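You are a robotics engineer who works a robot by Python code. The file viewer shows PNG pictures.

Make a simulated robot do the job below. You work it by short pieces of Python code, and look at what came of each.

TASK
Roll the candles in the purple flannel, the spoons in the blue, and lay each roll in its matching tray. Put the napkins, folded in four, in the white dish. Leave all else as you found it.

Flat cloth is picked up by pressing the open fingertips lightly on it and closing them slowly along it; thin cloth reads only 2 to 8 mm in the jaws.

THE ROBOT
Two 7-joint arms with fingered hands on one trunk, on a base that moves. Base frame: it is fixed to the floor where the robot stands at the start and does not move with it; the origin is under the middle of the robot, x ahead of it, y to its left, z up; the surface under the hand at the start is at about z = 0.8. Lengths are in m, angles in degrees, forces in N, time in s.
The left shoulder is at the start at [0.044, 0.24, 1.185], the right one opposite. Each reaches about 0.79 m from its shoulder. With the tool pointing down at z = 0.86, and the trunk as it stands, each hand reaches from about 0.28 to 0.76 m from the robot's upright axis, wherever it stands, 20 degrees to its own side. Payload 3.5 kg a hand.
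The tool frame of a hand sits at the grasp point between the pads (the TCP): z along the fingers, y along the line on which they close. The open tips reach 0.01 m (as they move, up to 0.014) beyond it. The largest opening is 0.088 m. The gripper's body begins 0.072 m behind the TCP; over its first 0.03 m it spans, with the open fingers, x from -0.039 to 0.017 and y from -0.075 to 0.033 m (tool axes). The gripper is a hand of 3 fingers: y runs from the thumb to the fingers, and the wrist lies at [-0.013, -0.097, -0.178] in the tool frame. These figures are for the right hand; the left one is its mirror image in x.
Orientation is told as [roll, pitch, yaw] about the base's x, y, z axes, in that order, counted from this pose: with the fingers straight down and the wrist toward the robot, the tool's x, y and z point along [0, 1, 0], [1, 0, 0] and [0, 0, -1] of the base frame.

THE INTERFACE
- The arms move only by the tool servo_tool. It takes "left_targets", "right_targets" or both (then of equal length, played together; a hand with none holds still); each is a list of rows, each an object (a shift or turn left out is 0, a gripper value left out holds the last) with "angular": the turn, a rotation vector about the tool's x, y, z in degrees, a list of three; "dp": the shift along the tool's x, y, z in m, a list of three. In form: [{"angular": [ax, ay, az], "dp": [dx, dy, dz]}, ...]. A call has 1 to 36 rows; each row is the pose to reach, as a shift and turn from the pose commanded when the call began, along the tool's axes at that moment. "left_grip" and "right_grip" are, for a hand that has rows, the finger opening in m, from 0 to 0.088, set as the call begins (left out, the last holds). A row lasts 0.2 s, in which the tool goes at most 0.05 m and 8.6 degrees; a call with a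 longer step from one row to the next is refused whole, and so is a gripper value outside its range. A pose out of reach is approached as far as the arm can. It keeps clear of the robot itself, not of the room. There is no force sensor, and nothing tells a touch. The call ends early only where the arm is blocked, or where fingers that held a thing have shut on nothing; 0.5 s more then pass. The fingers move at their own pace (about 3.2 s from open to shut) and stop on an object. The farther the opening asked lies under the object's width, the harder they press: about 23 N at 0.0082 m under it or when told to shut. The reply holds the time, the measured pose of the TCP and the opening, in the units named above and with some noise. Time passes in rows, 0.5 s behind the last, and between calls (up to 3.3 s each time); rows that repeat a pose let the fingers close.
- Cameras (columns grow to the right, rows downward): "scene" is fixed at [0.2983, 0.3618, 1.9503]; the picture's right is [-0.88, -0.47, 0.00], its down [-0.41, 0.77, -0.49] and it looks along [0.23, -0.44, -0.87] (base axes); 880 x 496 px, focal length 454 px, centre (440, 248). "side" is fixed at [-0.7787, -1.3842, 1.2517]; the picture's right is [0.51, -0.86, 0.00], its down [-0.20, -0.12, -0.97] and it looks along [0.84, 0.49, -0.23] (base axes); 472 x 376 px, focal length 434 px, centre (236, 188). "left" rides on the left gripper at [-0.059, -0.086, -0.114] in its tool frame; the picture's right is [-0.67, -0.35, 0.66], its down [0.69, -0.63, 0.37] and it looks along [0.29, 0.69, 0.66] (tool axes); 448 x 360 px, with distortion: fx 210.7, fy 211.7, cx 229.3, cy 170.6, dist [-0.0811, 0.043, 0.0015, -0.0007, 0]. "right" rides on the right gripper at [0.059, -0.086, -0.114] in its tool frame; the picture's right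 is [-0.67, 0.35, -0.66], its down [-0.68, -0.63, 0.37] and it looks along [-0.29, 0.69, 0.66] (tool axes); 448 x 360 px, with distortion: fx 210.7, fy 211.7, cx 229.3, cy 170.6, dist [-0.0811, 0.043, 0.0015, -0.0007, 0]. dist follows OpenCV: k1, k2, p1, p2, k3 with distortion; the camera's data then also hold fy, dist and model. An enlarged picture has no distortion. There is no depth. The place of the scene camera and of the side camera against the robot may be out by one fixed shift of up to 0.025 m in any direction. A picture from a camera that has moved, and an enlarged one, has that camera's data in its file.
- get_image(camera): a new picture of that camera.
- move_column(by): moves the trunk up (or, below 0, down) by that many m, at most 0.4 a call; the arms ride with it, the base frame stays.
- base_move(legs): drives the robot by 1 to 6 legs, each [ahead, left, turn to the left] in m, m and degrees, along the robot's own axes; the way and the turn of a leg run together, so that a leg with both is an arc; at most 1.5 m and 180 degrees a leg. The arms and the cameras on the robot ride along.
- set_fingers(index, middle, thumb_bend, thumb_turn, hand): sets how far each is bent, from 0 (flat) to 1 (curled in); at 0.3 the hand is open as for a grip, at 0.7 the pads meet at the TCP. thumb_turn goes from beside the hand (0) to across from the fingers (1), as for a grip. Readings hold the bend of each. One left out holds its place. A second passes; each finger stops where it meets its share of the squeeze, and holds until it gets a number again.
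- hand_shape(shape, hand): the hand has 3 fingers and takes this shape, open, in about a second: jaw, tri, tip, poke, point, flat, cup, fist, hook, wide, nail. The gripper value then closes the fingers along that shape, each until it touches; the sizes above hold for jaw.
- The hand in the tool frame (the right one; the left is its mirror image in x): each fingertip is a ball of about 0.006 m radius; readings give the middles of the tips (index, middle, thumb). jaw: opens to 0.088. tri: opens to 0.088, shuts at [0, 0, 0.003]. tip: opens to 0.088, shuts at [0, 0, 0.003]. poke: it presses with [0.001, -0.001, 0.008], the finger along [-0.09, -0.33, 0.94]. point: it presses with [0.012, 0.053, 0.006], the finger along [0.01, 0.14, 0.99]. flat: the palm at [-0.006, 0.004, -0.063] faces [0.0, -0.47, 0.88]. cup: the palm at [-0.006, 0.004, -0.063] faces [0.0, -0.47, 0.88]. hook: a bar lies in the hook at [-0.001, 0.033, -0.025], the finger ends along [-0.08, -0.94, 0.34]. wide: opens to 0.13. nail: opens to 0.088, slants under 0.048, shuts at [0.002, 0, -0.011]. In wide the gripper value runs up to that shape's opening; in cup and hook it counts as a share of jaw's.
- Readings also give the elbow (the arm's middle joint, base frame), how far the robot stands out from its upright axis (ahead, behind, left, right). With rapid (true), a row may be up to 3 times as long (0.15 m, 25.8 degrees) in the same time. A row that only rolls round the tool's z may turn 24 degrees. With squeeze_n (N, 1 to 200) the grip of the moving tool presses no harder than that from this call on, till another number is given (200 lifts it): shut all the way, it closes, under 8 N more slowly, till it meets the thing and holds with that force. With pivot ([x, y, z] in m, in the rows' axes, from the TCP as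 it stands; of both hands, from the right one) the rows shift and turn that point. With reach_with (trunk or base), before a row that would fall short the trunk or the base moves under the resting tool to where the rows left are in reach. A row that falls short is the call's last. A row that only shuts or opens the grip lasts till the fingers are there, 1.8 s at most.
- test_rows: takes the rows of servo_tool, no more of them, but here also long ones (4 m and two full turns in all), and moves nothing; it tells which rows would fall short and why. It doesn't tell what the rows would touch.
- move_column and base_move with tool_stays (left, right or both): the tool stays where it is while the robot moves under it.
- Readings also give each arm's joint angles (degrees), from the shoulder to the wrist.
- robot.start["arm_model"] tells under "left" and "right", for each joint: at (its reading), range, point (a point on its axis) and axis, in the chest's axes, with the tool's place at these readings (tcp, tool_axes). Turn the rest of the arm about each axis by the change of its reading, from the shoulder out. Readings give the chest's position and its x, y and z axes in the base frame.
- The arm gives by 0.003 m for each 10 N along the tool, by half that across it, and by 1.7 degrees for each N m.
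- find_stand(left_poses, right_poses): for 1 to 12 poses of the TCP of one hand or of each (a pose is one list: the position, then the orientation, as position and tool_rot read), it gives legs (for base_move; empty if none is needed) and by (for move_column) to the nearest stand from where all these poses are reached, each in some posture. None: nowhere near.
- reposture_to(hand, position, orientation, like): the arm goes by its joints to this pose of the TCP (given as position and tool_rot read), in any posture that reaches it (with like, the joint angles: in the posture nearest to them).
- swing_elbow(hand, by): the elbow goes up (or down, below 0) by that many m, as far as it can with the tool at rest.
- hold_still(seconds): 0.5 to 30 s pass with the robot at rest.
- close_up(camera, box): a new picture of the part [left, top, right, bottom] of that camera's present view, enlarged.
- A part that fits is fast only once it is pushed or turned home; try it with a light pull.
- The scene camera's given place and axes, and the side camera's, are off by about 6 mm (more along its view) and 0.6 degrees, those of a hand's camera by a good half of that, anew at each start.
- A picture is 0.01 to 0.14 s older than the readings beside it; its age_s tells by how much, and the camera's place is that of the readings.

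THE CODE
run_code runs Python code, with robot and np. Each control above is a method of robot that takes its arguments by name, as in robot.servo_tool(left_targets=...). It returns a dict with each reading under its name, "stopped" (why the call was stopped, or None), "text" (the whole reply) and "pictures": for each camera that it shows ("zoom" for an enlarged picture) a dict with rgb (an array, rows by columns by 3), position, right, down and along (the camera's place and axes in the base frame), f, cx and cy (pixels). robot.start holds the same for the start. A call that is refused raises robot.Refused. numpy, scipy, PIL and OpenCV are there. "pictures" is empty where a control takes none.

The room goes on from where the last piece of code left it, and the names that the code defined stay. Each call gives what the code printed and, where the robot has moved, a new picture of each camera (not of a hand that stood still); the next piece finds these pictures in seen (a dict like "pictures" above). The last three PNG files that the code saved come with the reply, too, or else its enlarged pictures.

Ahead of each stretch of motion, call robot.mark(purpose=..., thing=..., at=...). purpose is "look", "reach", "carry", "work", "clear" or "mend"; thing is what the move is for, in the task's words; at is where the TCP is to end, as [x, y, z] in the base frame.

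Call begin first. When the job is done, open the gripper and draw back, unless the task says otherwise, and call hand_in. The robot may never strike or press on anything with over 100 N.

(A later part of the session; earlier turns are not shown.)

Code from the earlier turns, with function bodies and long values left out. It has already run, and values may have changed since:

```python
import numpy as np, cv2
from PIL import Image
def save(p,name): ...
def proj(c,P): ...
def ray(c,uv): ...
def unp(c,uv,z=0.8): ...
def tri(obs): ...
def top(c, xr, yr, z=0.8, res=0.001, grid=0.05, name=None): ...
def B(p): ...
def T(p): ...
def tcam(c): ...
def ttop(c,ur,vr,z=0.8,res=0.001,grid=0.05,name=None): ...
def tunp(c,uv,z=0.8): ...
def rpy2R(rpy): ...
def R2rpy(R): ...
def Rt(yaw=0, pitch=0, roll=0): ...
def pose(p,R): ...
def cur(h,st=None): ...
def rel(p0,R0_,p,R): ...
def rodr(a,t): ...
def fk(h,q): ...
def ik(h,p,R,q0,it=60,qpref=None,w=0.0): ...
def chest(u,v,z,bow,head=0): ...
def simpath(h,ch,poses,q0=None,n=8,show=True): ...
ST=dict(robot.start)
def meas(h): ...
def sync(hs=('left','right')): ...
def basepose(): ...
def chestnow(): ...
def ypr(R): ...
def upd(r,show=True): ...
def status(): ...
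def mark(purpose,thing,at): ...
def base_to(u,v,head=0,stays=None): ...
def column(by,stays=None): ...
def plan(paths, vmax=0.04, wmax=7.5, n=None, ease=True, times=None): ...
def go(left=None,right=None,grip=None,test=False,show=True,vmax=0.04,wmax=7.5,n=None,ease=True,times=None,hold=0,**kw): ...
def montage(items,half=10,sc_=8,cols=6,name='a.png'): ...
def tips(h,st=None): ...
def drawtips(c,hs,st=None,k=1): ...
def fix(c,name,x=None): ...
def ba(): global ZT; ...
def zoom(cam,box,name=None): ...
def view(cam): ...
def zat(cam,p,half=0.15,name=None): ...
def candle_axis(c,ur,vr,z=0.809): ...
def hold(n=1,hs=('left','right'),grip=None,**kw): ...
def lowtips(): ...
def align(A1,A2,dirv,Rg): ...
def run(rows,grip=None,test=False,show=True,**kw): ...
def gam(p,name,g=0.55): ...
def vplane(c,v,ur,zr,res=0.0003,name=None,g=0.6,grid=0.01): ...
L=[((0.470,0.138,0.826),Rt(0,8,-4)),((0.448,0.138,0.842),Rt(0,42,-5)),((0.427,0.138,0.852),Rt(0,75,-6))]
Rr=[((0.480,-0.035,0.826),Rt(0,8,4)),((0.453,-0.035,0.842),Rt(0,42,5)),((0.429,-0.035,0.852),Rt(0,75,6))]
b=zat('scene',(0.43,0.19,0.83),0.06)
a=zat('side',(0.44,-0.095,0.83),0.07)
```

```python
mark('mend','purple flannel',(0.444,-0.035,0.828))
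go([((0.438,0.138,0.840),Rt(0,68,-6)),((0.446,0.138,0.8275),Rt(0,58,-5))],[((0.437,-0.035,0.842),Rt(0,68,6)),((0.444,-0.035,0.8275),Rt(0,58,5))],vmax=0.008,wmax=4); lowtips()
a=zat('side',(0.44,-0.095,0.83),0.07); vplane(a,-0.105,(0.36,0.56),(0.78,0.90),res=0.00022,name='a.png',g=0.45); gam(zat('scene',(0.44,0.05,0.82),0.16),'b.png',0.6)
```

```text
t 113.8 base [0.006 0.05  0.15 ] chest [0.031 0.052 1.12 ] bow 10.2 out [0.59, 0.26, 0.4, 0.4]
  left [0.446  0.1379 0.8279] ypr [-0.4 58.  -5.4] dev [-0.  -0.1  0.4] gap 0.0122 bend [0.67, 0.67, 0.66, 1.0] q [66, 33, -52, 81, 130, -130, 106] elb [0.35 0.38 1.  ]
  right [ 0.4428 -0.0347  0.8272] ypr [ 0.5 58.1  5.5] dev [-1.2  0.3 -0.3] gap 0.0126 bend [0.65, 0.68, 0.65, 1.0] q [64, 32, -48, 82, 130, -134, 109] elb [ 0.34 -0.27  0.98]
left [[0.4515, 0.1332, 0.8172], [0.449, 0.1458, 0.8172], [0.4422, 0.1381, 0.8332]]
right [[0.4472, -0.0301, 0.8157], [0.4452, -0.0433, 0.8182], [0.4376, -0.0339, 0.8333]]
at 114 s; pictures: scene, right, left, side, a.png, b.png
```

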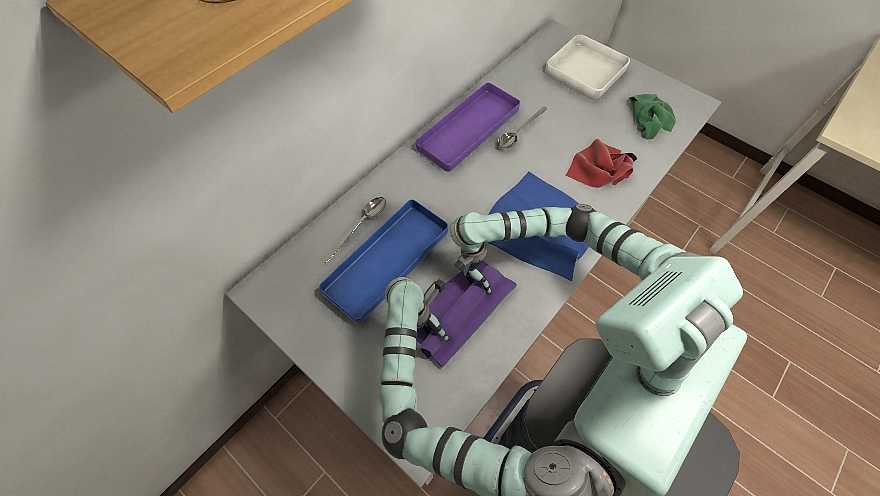

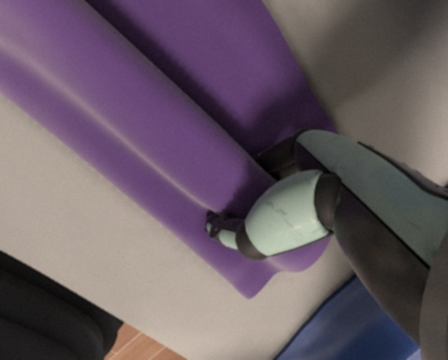

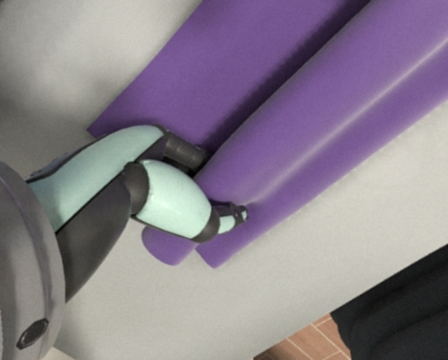

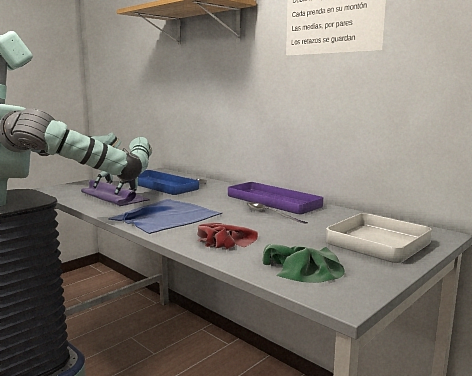

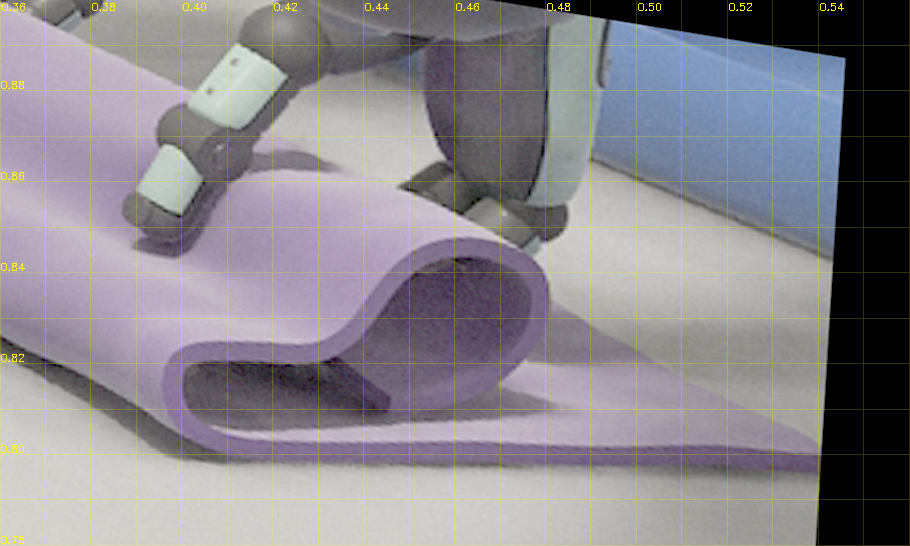

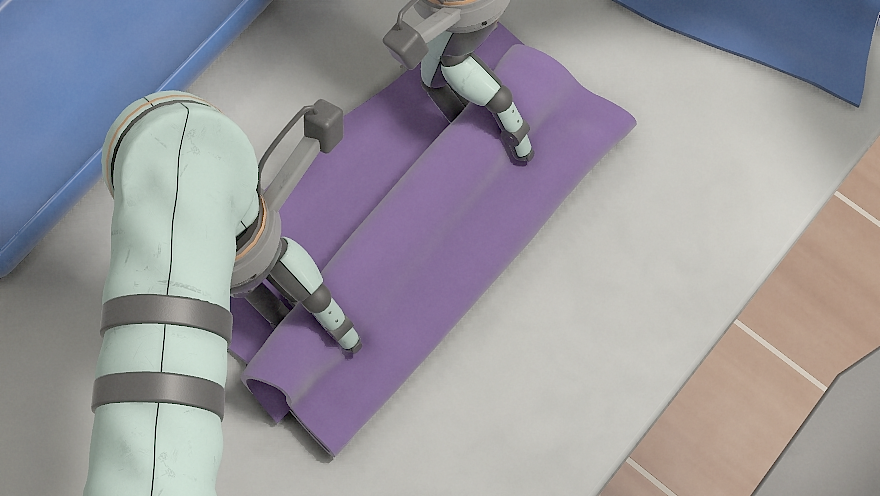

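```python
mark('work','purple flannel',(0.412,-0.035,0.825))
for h in('left','right'):
    r=robot.set_fingers(thumb_bend=0.3,hand=h); upd(r,False)
status(); lowtips()
a=zat('side',(0.44,-0.095,0.83),0.07); vplane(a,-0.105,(0.36,0.56),(0.78,0.90),res=0.00022,name='a.png',g=0.45)
```

```text
t 116.3 base [0.006 0.05  0.15 ] chest [0.032 0.052 1.12 ] bow 10.2 out [0.59, 0.26, 0.4, 0.4]
  left [0.4461 0.1381 0.8274] ypr [-0.5 58.  -5.5] dev [ 0.1  0.1 -0.1] gap 0.0466 bend [0.66, 0.67, 0.34, 1.0] q [66, 33, -52, 81, 130, -130, 106] elb [0.35 0.38 1.  ]
  right [ 0.4432 -0.0349  0.8269] ypr [ 0.4 58.2  5.4] dev [-0.8  0.1 -0.6] gap 0.0321 bend [0.73, 0.7, 0.36, 1.0] q [64, 32, -48, 82, 130, -134, 109] elb [ 0.34 -0.27  0.98]
left [[0.4501, 0.1323, 0.8157], [0.4491, 0.1459, 0.8167], [0.4191, 0.1456, 0.8677]]
right [[0.4437, -0.0311, 0.8268], [0.4449, -0.0441, 0.8198], [0.4186, -0.0421, 0.8625]]
at 116 s; pictures: scene, right, left, side, a.png
```

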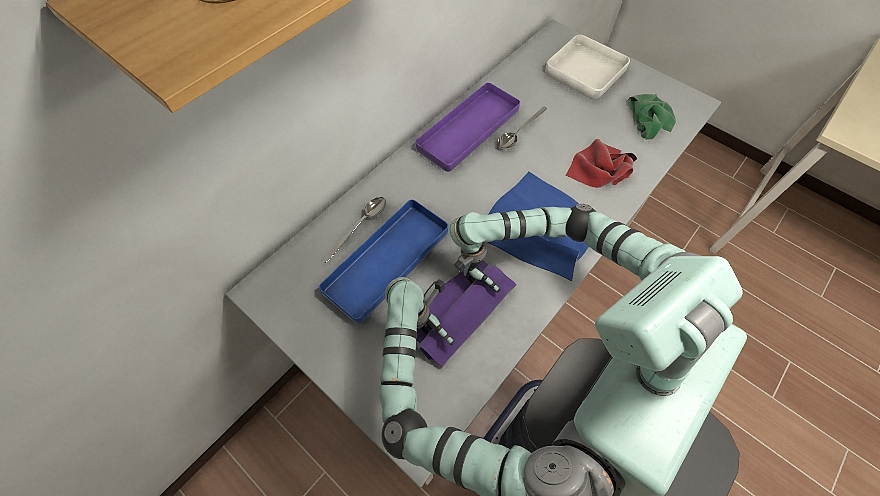

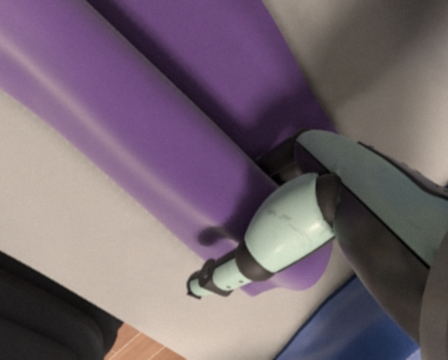

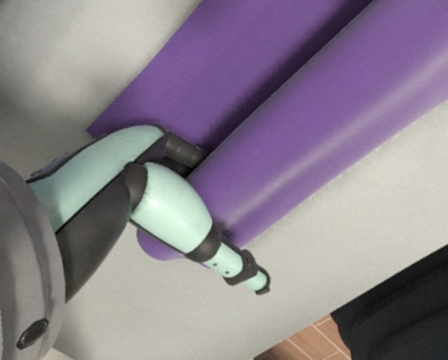

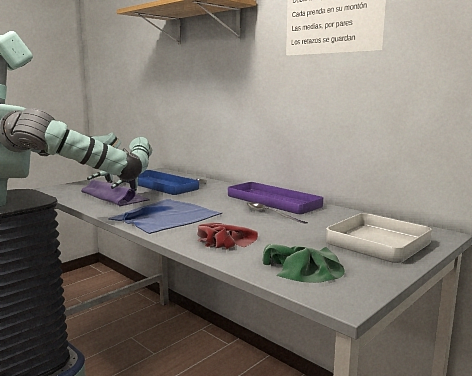

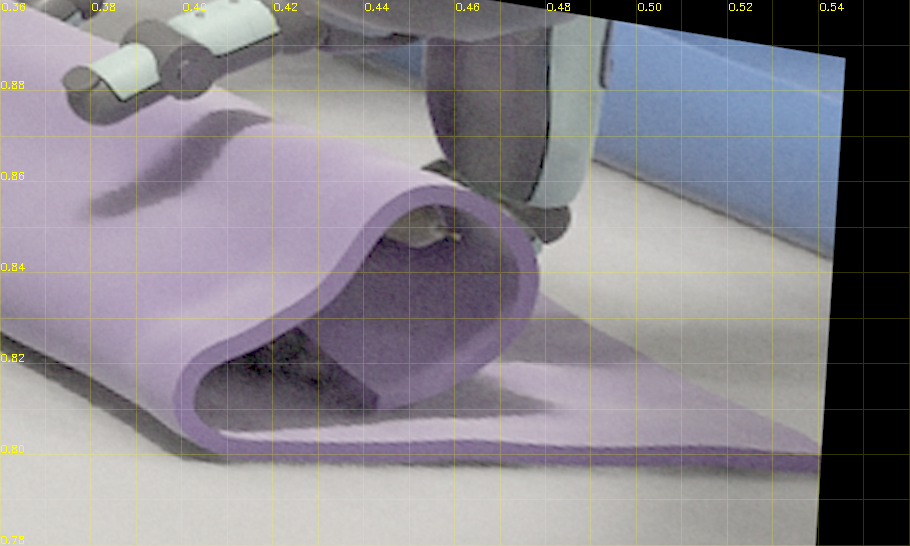

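```python
r=robot.set_fingers(index=0.65,middle=0.65,hand='right'); upd(r,False); lowtips()
go([((0.420,0.138,0.826),Rt(0,60,-5))],[((0.417,-0.035,0.827),Rt(0,60,5))],vmax=0.007); lowtips()
a=zat('side',(0.43,-0.095,0.83),0.07); vplane(a,-0.105,(0.34,0.55),(0.78,0.90),res=0.00022,name='a.png',g=0.45); gam(zat('scene',(0.43,0.05,0.82),0.16),'b.png',0.6)
```

```text
left [[0.45, 0.1323, 0.8157], [0.449, 0.1458, 0.8167], [0.419, 0.1455, 0.8677]]
right [[0.4461, -0.0291, 0.8158], [0.4454, -0.0433, 0.817], [0.4157, -0.0425, 0.8678]]
t 118.5 base [0.006 0.05  0.15 ] chest [0.031 0.052 1.12 ] bow 10.2 out [0.58, 0.26, 0.41, 0.41]
  left [0.4213 0.1379 0.8266] ypr [ 0.2 59.3 -4.9] dev [ 1.3 -0.1  0.6] gap 0.0468 bend [0.66, 0.68, 0.34, 1.0] q [64, 35, -52, 87, 131, -130, 111] elb [0.34 0.39 0.99]
  right [ 0.416  -0.0345  0.8269] ypr [ 0.1 59.6  5.1] dev [-1.   0.5 -0.1] gap 0.0466 bend [0.65, 0.67, 0.35, 1.0] q [63, 35, -51, 88, 132, -133, 113] elb [ 0.33 -0.29  0.98]
left [[0.425, 0.1323, 0.8148], [0.4234, 0.1464, 0.8167], [0.3952, 0.1452, 0.8675]]
right [[0.4187, -0.0286, 0.8155], [0.4181, -0.0429, 0.8168], [0.3896, -0.0419, 0.8683]]
at 119 s; pictures: scene, right, left, side, a.png, b.png
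```

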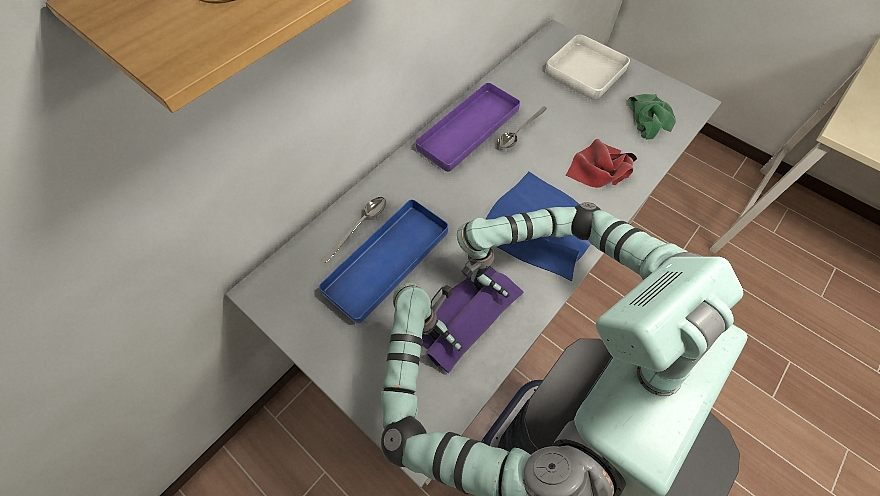

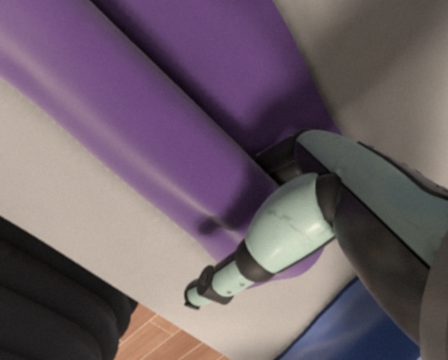

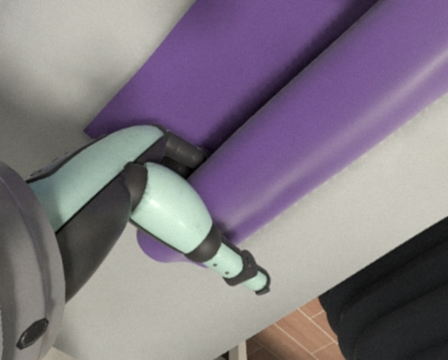

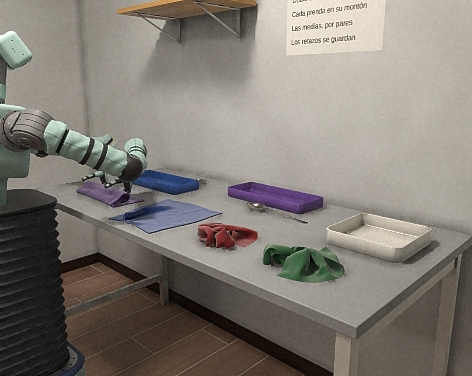

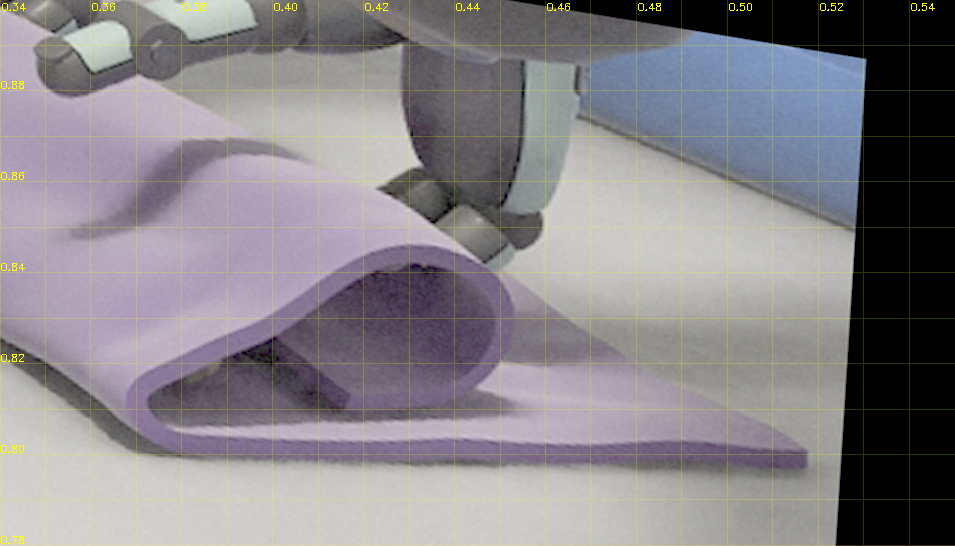

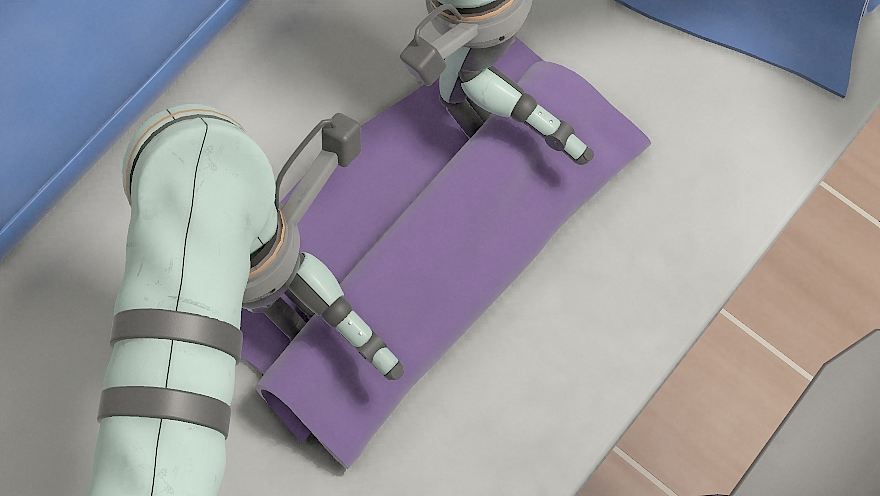

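```python
mark('clear','purple flannel',(0.42,-0.13,0.83))
L=[((0.421,0.185,0.8285),Rt(0,60,-5)),((0.424,0.235,0.830),Rt(0,59,-5)),((0.43,0.24,0.875),Rt(0,40,-5)),((0.415,0.20,0.895),Rt(0,10,-5))]
Rr=[((0.418,-0.082,0.829),Rt(0,60,5)),((0.421,-0.135,0.831),Rt(0,59,5)),((0.427,-0.14,0.875),Rt(0,40,5)),((0.412,-0.10,0.895),Rt(0,10,5))]
r=go(L,Rr,vmax=0.025,wmax=7,test=True)
if 'every row' in r['text']:
    go(L,Rr,vmax=0.025,wmax=7); lowtips()
    a=zat('side',(0.43,-0.095,0.83),0.07); vplane(a,-0.105,(0.34,0.55),(0.78,0.90),res=0.00022,name='a.png',g=0.45)
    ttop(zat('scene',(0.44,0.05,0.81),0.2),(0.30,0.62),(-0.15,0.27),z=0.815,res=0.0005,name='b.png');
```

```text
TEST 13 rows: ['every row is in reach']
t 121.8 base [0.006 0.05  0.15 ] chest [0.03  0.052 1.12 ] bow 10.1 out [0.46, 0.26, 0.51, 0.5]
  left [0.4154 0.2003 0.8945] ypr [-0.   9.7 -5.1] dev [ 0.4  0.3 -0.5] gap 0.0466 bend [0.66, 0.66, 0.34, 1.0] q [49, 52, -36, 136, 92, -126, 118] elb [0.27 0.49 0.98]
  right [ 0.4112 -0.0998  0.8937] ypr [-0.1 10.2  5.1] dev [-0.8  0.2 -1.3] gap 0.0464 bend [0.65, 0.65, 0.35, 1.0] q [46, 50, -33, 137, 94, -131, 119] elb [ 0.26 -0.38  0.97]
left [[0.4268, 0.1946, 0.8897], [0.4261, 0.2091, 0.8899], [0.3673, 0.2076, 0.9011]]
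right [[0.4216, -0.0938, 0.8884], [0.4211, -0.1086, 0.8878], [0.3625, -0.107, 0.9006]]
at 122 s; pictures: scene, right, left, side, a.png, b.png
```

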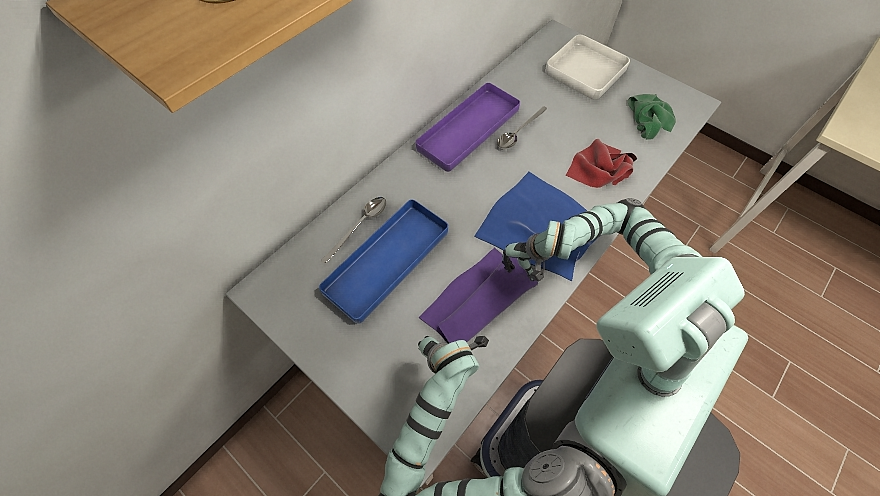

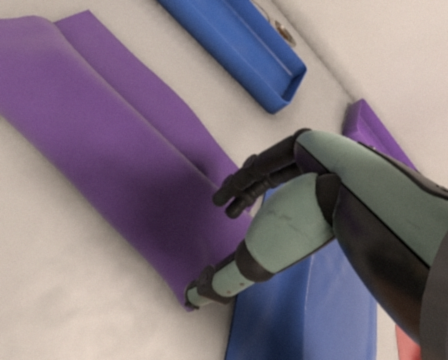

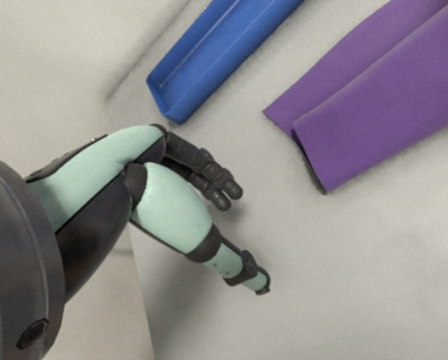

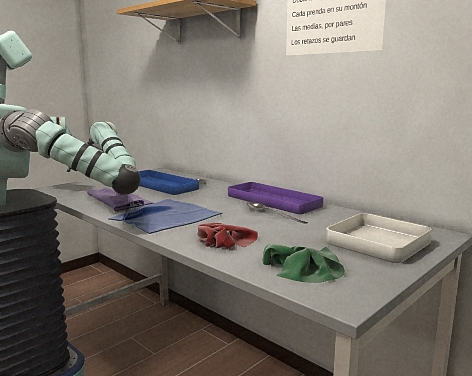

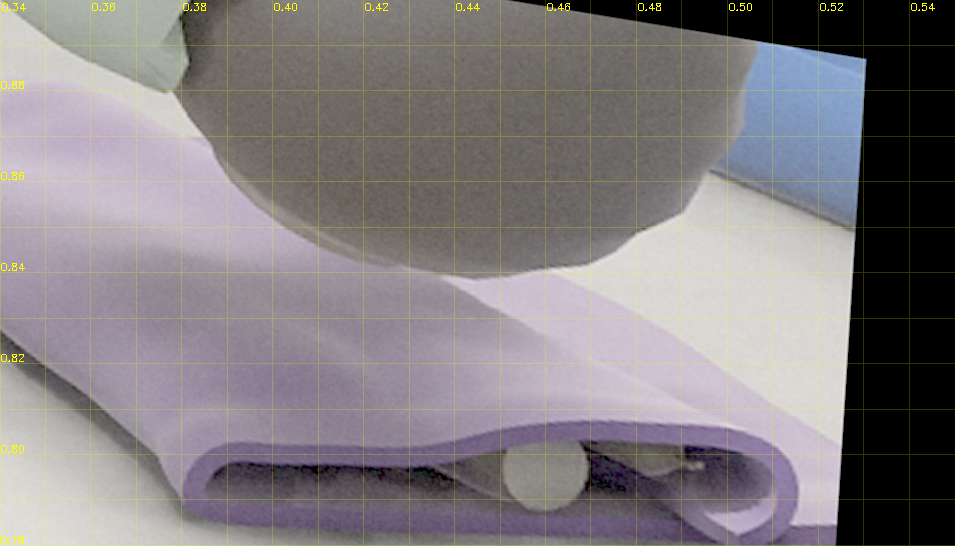

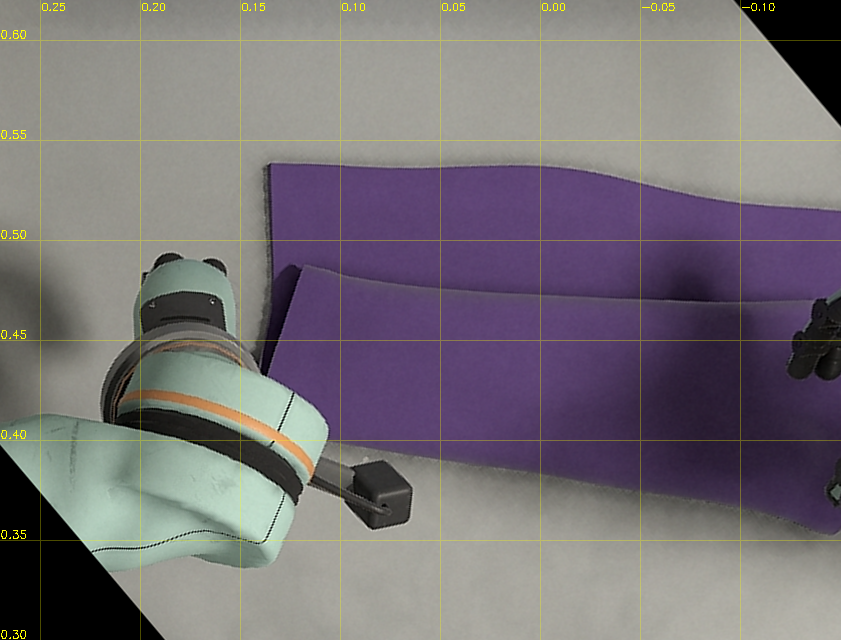

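```python
a=zat('side',(0.43,-0.16,0.82),0.08); vplane(a,-0.165,(0.32,0.55),(0.78,0.86),res=0.00022,name='a.png',g=0.45)
S=zat('scene',(0.44,-0.03,0.81),0.21); Lv=view('left'); Rv=view('right')
Image.fromarray(np.hstack([ttop(S,(0.28,0.60),(-0.26,0.2),z=0.812,res=0.0007),ttop(Rv,(0.28,0.60),(-0.26,0.2),z=0.812,res=0.0007)])).save('b.png')
b=zat('left',(0.44,0.13,0.815),0.07); gam(b,'c.png',0.5)
```

```text
at 122 s; pictures: a.png, b.png, c.png
```

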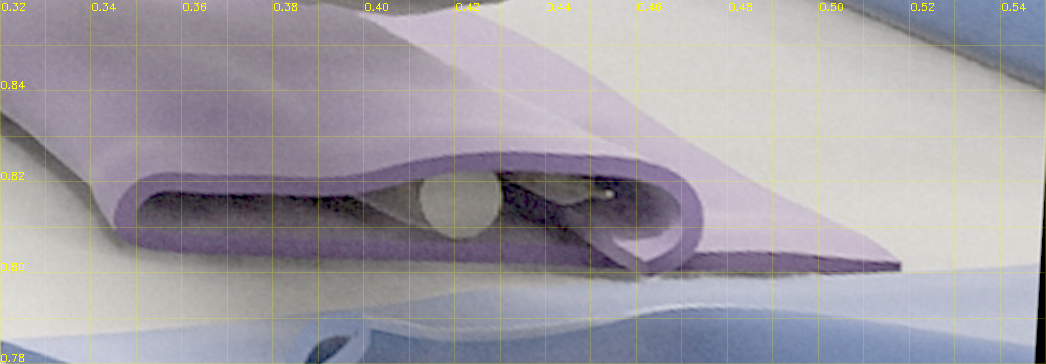

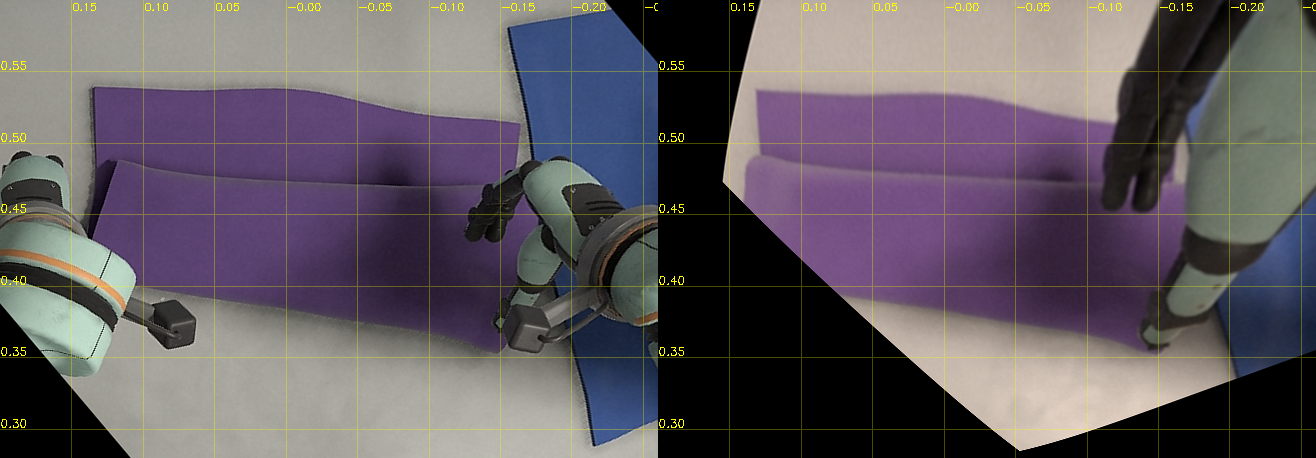

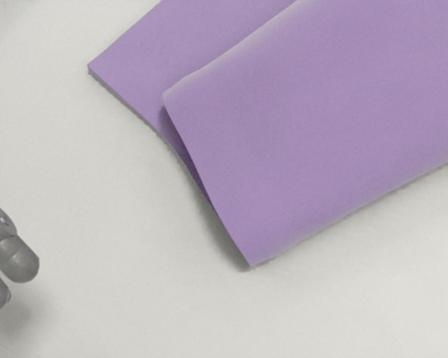

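```python
mark('mend','purple flannel',(0.513,-0.105,0.809))
L=[((0.50,0.11,0.87),Rt(0,5,-3)),((0.531,0.085,0.832),Rt(0,4,-3))]
Rr=[((0.485,-0.104,0.87),Rt(0,5,3)),((0.513,-0.105,0.832),Rt(0,4,3))]
go(L,Rr,vmax=0.03,grip=0.034,ease=False); lowtips()
S=zat('scene',(0.46,-0.01,0.81),0.19); Lv=view('left'); Rv=view('right')
Image.fromarray(np.hstack([ttop(Lv,(0.40,0.62),(-0.2,0.16),z=0.804,res=0.0006),ttop(Rv,(0.40,0.62),(-0.2,0.16),z=0.804,res=0.0006)])).save('b.png')
```

```text
t 124.2 base [0.006 0.05  0.15 ] chest [0.031 0.051 1.12 ] bow 10.1 out [0.58, 0.26, 0.37, 0.46]
  left [0.5314 0.085  0.8317] ypr [-0.2  3.8 -3.2] dev [ 0.4  0.  -0.3] gap 0.0353 bend [0.55, 0.55, 0.54, 1.0] q [58, 27, -48, 102, 62, -111, 102] elb [0.32 0.36 0.95]
  right [ 0.5126 -0.1045  0.831 ] ypr [0.4 4.1 2.9] dev [-0.4  0.5 -1. ] gap 0.0336 bend [0.55, 0.55, 0.55, 1.0] q [41, 39, -32, 115, 64, -110, 87] elb [ 0.26 -0.34  0.92]
left [[0.5538, 0.08, 0.8277], [0.5534, 0.0946, 0.826], [0.507, 0.0855, 0.832]]
right [[0.5352, -0.0999, 0.8265], [0.5351, -0.1131, 0.8246], [0.4889, -0.1044, 0.83]]
at 124 s; pictures: scene, right, left, side, b.png
```

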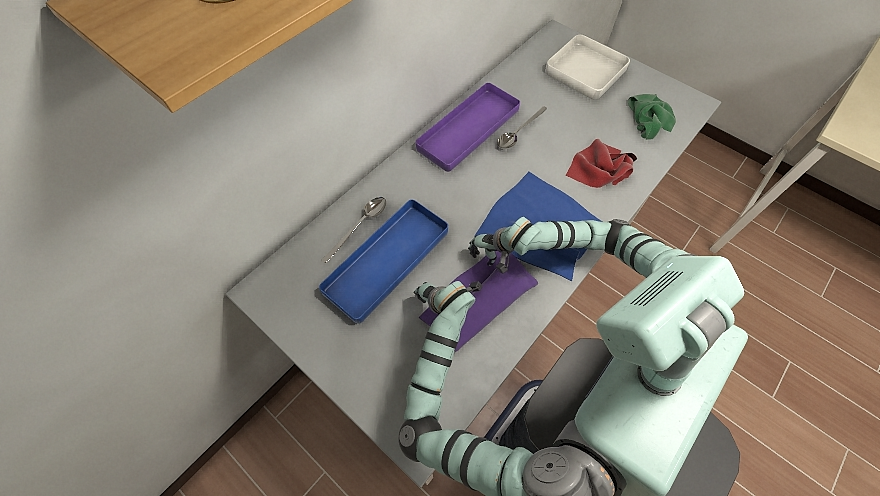

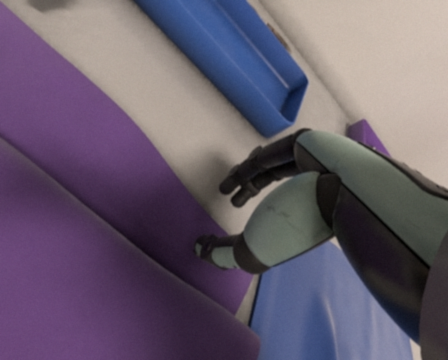

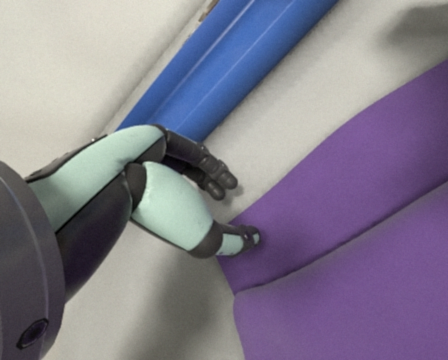

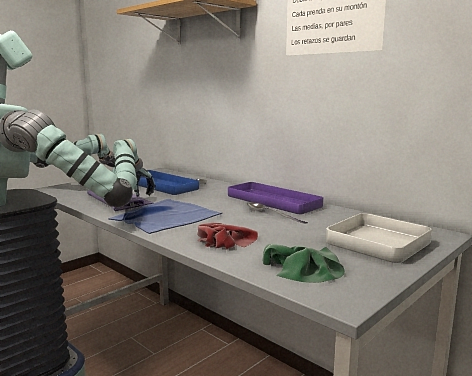

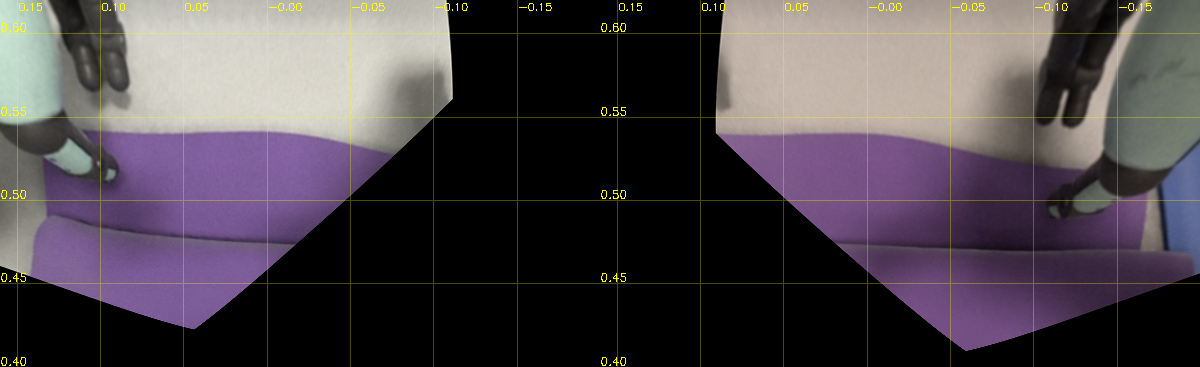

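```python
def closeup3(z=0.06):
    zat('left',meas('left')[0],z,'b.png'); zat('right',meas('right')[0],z,'c.png')
go([((0.534,0.085,0.809),Rt(0,4,-2))],[((0.514,-0.105,0.8093),Rt(0,4,2))],vmax=0.012,show=False); lowtips()
go([((0.524,0.085,0.808),Rt(0,4,-2))],[((0.504,-0.105,0.8083),Rt(0,4,2))],n=7,ease=False,grip=0.0,squeeze_n=22); lowtips()
go([((0.521,0.085,0.845),Rt(0,2,-2))],[((0.503,-0.105,0.845),Rt(0,2,2))],vmax=0.012)
closeup3(0.07); gam(zat('side',(0.45,-0.13,0.83),0.10),'a.png')
```

```text
left [[0.5566, 0.0797, 0.8067], [0.5566, 0.0935, 0.8063], [0.5098, 0.0852, 0.8113]]
right [[0.5368, -0.0997, 0.8063], [0.5368, -0.1135, 0.806], [0.4905, -0.1041, 0.8097]]
t 127.2 base [0.006 0.05  0.15 ] chest [0.028 0.051 1.121] bow 10.0 out [0.56, 0.26, 0.37, 0.46]
  left [0.5242 0.0843 0.8111] ypr [-0.2  4.  -2.2] dev [ 0.2 -0.7  3.1] gap 0.0 bend [0.7, 0.71, 0.68, 1.0] q [56, 26, -50, 101, 59, -109, 101] elb [0.32 0.36 0.94]
  right [ 0.5035 -0.1039  0.8108] ypr [0.2 4.1 2. ] dev [-0.5  1.1  2.5] gap 0.0 bend [0.69, 0.71, 0.7, 1.0] q [39, 38, -33, 115, 60, -108, 87] elb [ 0.25 -0.34  0.91]
left [[0.5265, 0.0779, 0.8077], [0.5265, 0.0936, 0.8061], [0.5121, 0.0845, 0.8091]]
right [[0.5049, -0.097, 0.8068], [0.5066, -0.113, 0.8061], [0.4936, -0.1032, 0.809]]
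t 129.2 base [0.006 0.05  0.15 ] chest [0.03  0.051 1.12 ] bow 10.1 out [0.56, 0.26, 0.37, 0.47]
  left [0.521  0.0848 0.845 ] ypr [-0.2  2.  -2. ] dev [-0.  -0.2  0. ] gap 0.0 bend [0.7, 0.71, 0.69, 1.0] q [58, 27, -48, 106, 63, -116, 105] elb [0.32 0.36 0.95]
  right [ 0.5024 -0.1042  0.8446] ypr [0.  2.  2.2] dev [-0.6  0.8 -0.4] gap 0.0 bend [0.69, 0.71, 0.7, 1.0] q [41, 39, -31, 119, 64, -114, 91] elb [ 0.25 -0.34  0.92]
at 130 s; pictures: scene, right, left, side, b.png, c.png, a.png
```

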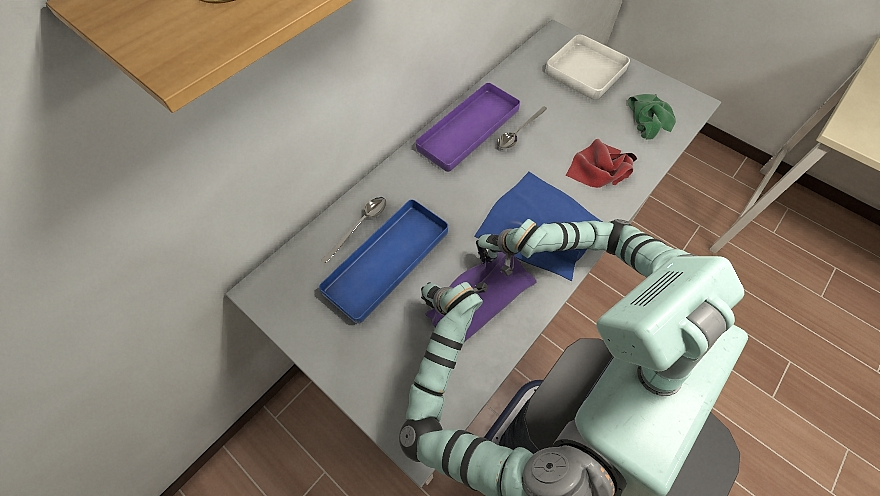

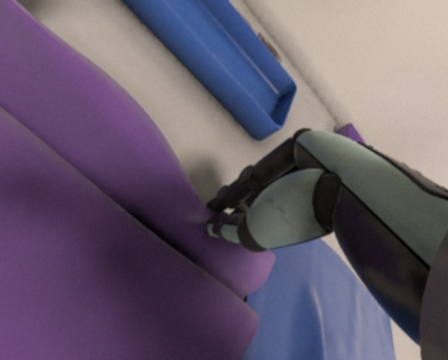

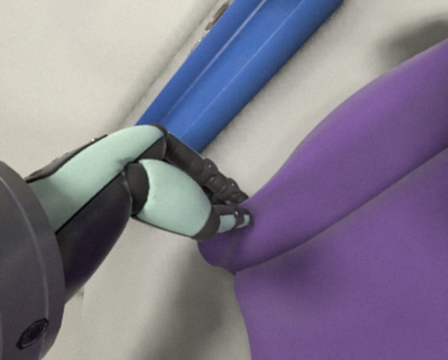

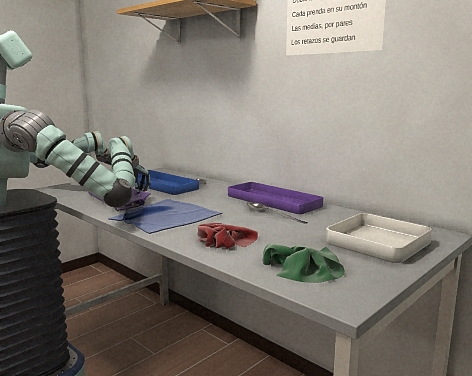

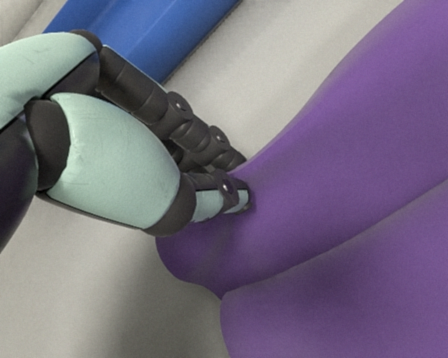

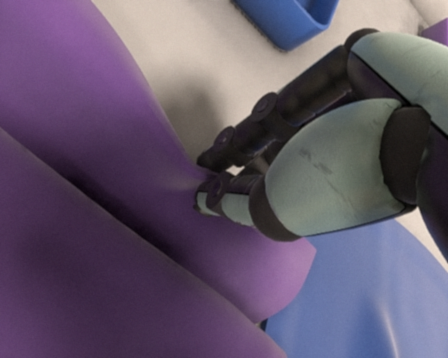

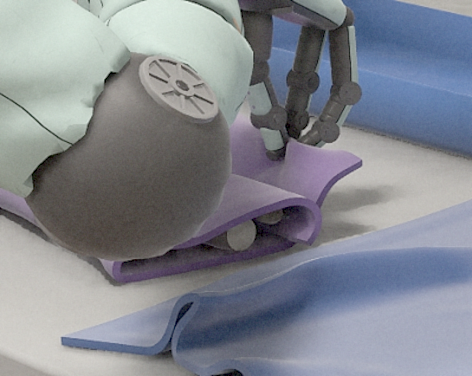

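```python
mark('work','purple flannel',(0.505,-0.095,0.925))
go([((0.512,0.092,0.885),Rt(0,0,-2)),((0.508,0.098,0.925),Rt(0,0,-2))],[((0.502,-0.099,0.885),Rt(0,0,2)),((0.506,-0.094,0.925),Rt(0,0,2))],vmax=0.009)
a=zat('side',(0.46,-0.15,0.85),0.10); vplane(a,-0.16,(0.34,0.57),(0.78,0.94),res=0.0003,name='a.png',g=0.5); gam(zat('scene',(0.46,0.0,0.83),0.18),'b.png',0.7)
```

```text
t 132.8 base [0.006 0.05  0.15 ] chest [0.031 0.051 1.12 ] bow 10.1 out [0.54, 0.26, 0.38, 0.46]
  left [0.5084 0.0973 0.9249] ypr [ 0.2 -0.2 -2. ] dev [ 0.4 -0.7 -0.1] gap 0.0 bend [0.69, 0.71, 0.69, 1.0] q [63, 29, -42, 115, 79, -134, 116] elb [0.34 0.37 0.98]
  right [ 0.5055 -0.0932  0.9242] ypr [0.  0.1 2.2] dev [-0.5  0.8 -0.8] gap 0.0 bend [0.69, 0.71, 0.7, 1.0] q [51, 41, -29, 123, 80, -129, 103] elb [ 0.29 -0.34  0.96]
at 134 s; pictures: scene, right, left, side, a.png, b.png
```

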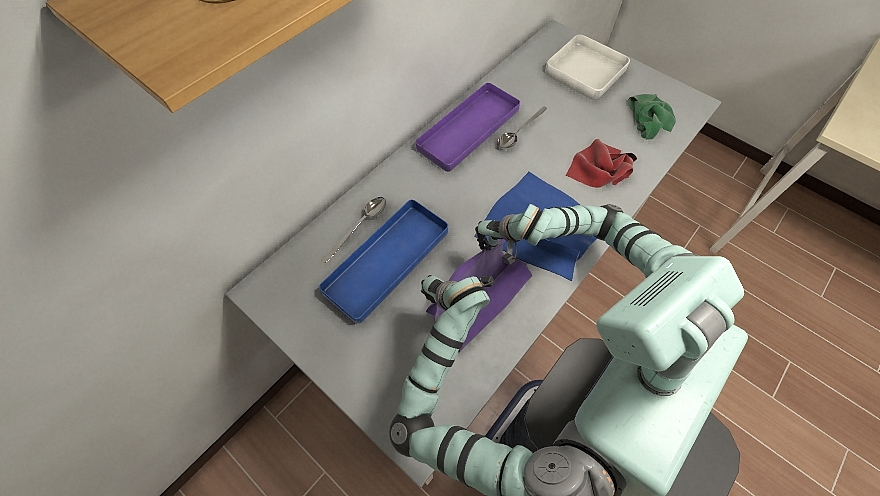

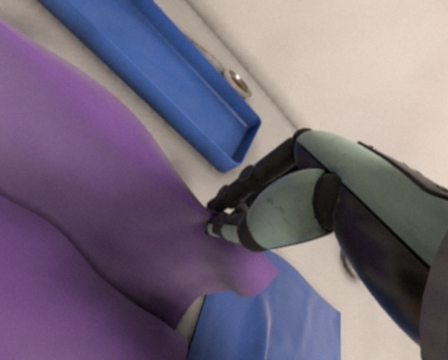

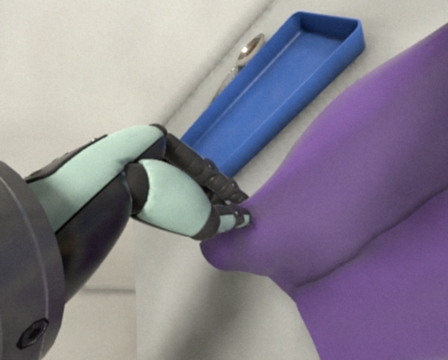

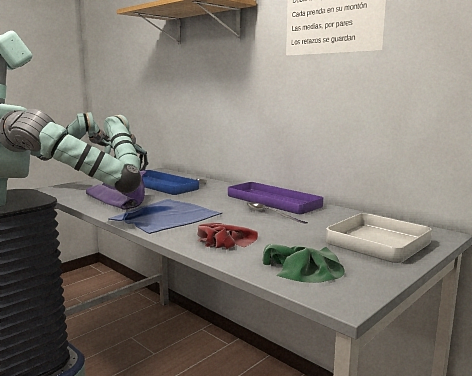

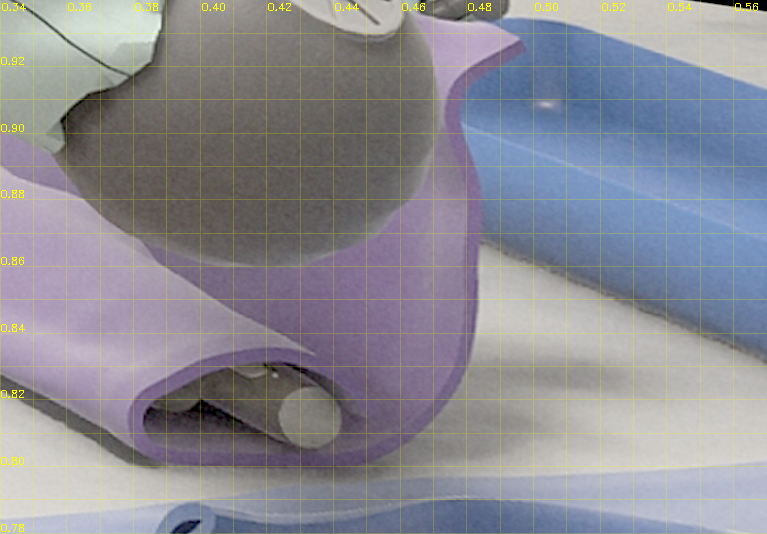

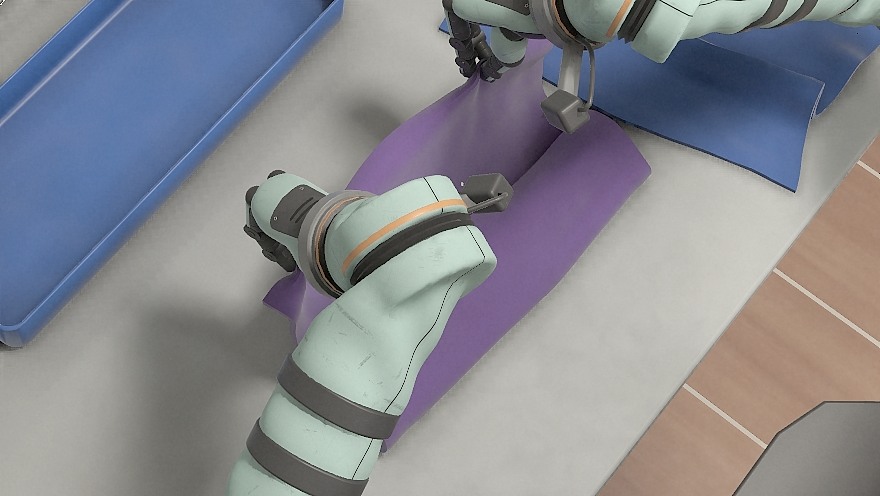

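```python
mark('work','purple flannel',(0.337,-0.116,0.822))
base_to(-0.055,0.0,0,'both')
L=[((0.462,0.088,0.935),Rt(0,-5,-2)),((0.410,0.080,0.917),Rt(0,-12,-2)),((0.365,0.076,0.875),Rt(0,-18,-2)),((0.345,0.075,0.838),Rt(0,-22,-2)),((0.340,0.075,0.822),Rt(0,-24,-2))]
Rr=[((0.460,-0.104,0.935),Rt(0,-5,2)),((0.407,-0.112,0.917),Rt(0,-12,2)),((0.361,-0.116,0.875),Rt(0,-18,2)),((0.341,-0.117,0.838),Rt(0,-22,2)),((0.336,-0.117,0.822),Rt(0,-24,2))]
r=go(L,Rr,vmax=0.016,test=True)
simpath('right',chestnow(),Rr,ST['right_joint angles']);
```

```text
t 136.7 base [-0.053  0.006  0.05 ] chest [-0.031  0.003  1.12 ] bow 10.1 out [0.6, 0.26, 0.41, 0.4]
  left [0.5076 0.0976 0.9246] ypr [-0.2 -0.2 -2. ] dev [0. 0. 0.] gap 0.0 bend [0.69, 0.71, 0.69, 1.0] q [62, 34, -36, 106, 72, -119, 96] elb [0.27 0.34 0.99]
  right [ 0.5051 -0.0934  0.9246] ypr [-0.2  0.   2.2] dev [0. 0. 0.] gap 0.0 bend [0.69, 0.71, 0.7, 1.0] q [60, 31, -33, 106, 71, -122, 96] elb [ 0.27 -0.33  0.97]
TEST 16 rows: ['every row is in reach']
right [ 0.46  -0.104  0.935] q [  55.   35.  -33.  120.   72. -128.  104.] err 0.000 0.0 worst 0.000 elbow [ 0.25 -0.35  0.96] wrist [ 0.35 -0.12  1.1 ]
right [ 0.407 -0.112  0.917] q [  46.   37.  -37.  135.   61. -130.  109.] err 0.000 0.0 worst 0.000 elbow [ 0.21 -0.37  0.93] wrist [ 0.28 -0.13  1.07]
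right [ 0.361 -0.116  0.875] q [  37.   41.  -49.  143.   40. -123.  111.] err 0.000 0.0 worst 0.000 elbow [ 0.17 -0.4   0.91] wrist [ 0.21 -0.13  1.01]
right [ 0.341 -0.117  0.838] q [  33.   44.  -60.  142.   22. -114.  113.] err 0.000 0.0 worst 0.000 elbow [ 0.15 -0.41  0.91] wrist [ 0.18 -0.14  0.97]
right [ 0.336 -0.117  0.822] q [  32.   45.  -64.  140.   14. -111.  115.] err 0.000 0.0 worst 0.000 elbow [ 0.14 -0.42  0.91] wrist [ 0.18 -0.14  0.94]
at 137 s; pictures: scene, side
```

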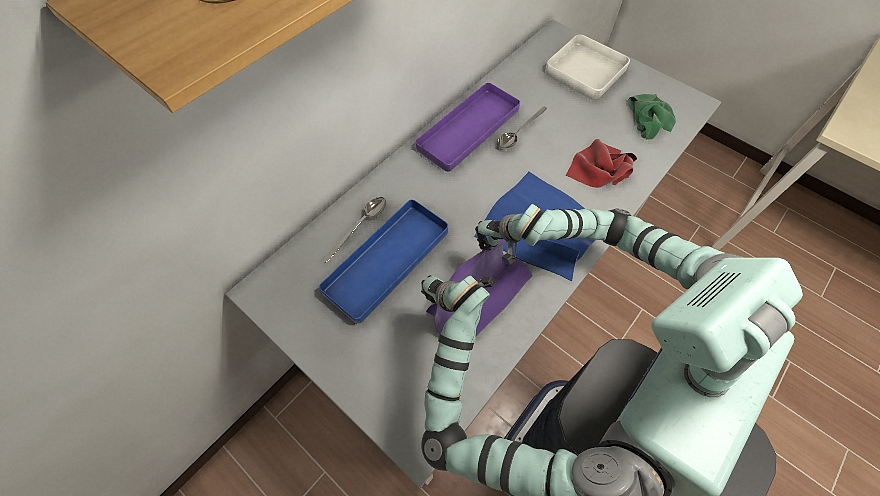

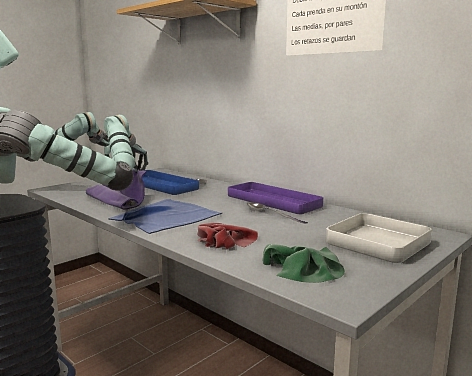

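```python
ps=[-2,-4,-7,-12,-15]
L=[(p,Rt(0,a,-2)) for (p,_),a in zip(L,ps)]; Rr=[(p,Rt(0,a,2)) for (p,_),a in zip(Rr,ps)]
go(L,Rr,vmax=0.016); lowtips()
a=zat('side',(0.40,-0.15,0.83),0.09); vplane(a,-0.17,(0.29,0.50),(0.78,0.88),res=0.00025,name='a.png',g=0.5); gam(zat('scene',(0.40,-0.02,0.82),0.17),'b.png',0.7)
```

```text
t 140.3 base [-0.053  0.006  0.05 ] chest [-0.032  0.003  1.12 ] bow 10.1 out [0.43, 0.26, 0.44, 0.48]
  left [0.3404 0.0748 0.8222] ypr [  0.1 -15.1  -2. ] dev [ 0.4 -0.2  0.2] gap 0.0 bend [0.69, 0.71, 0.69, 1.0] q [44, 37, -67, 136, 38, -126, 127] elb [0.2  0.38 0.92]
  right [ 0.3354 -0.1169  0.8218] ypr [  0.4 -14.7   1.9] dev [-0.6  0.1 -0.2] gap 0.0 bend [0.68, 0.71, 0.7, 1.0] q [33, 44, -57, 141, 31, -116, 113] elb [ 0.15 -0.41  0.91]
left [[0.3459, 0.0681, 0.8191], [0.3436, 0.0846, 0.8193], [0.3334, 0.0749, 0.8172]]
right [[0.3387, -0.1102, 0.8192], [0.3378, -0.1272, 0.8182], [0.3283, -0.1176, 0.8166]]
at 141 s; pictures: scene, right, left, side, a.png, b.png
```

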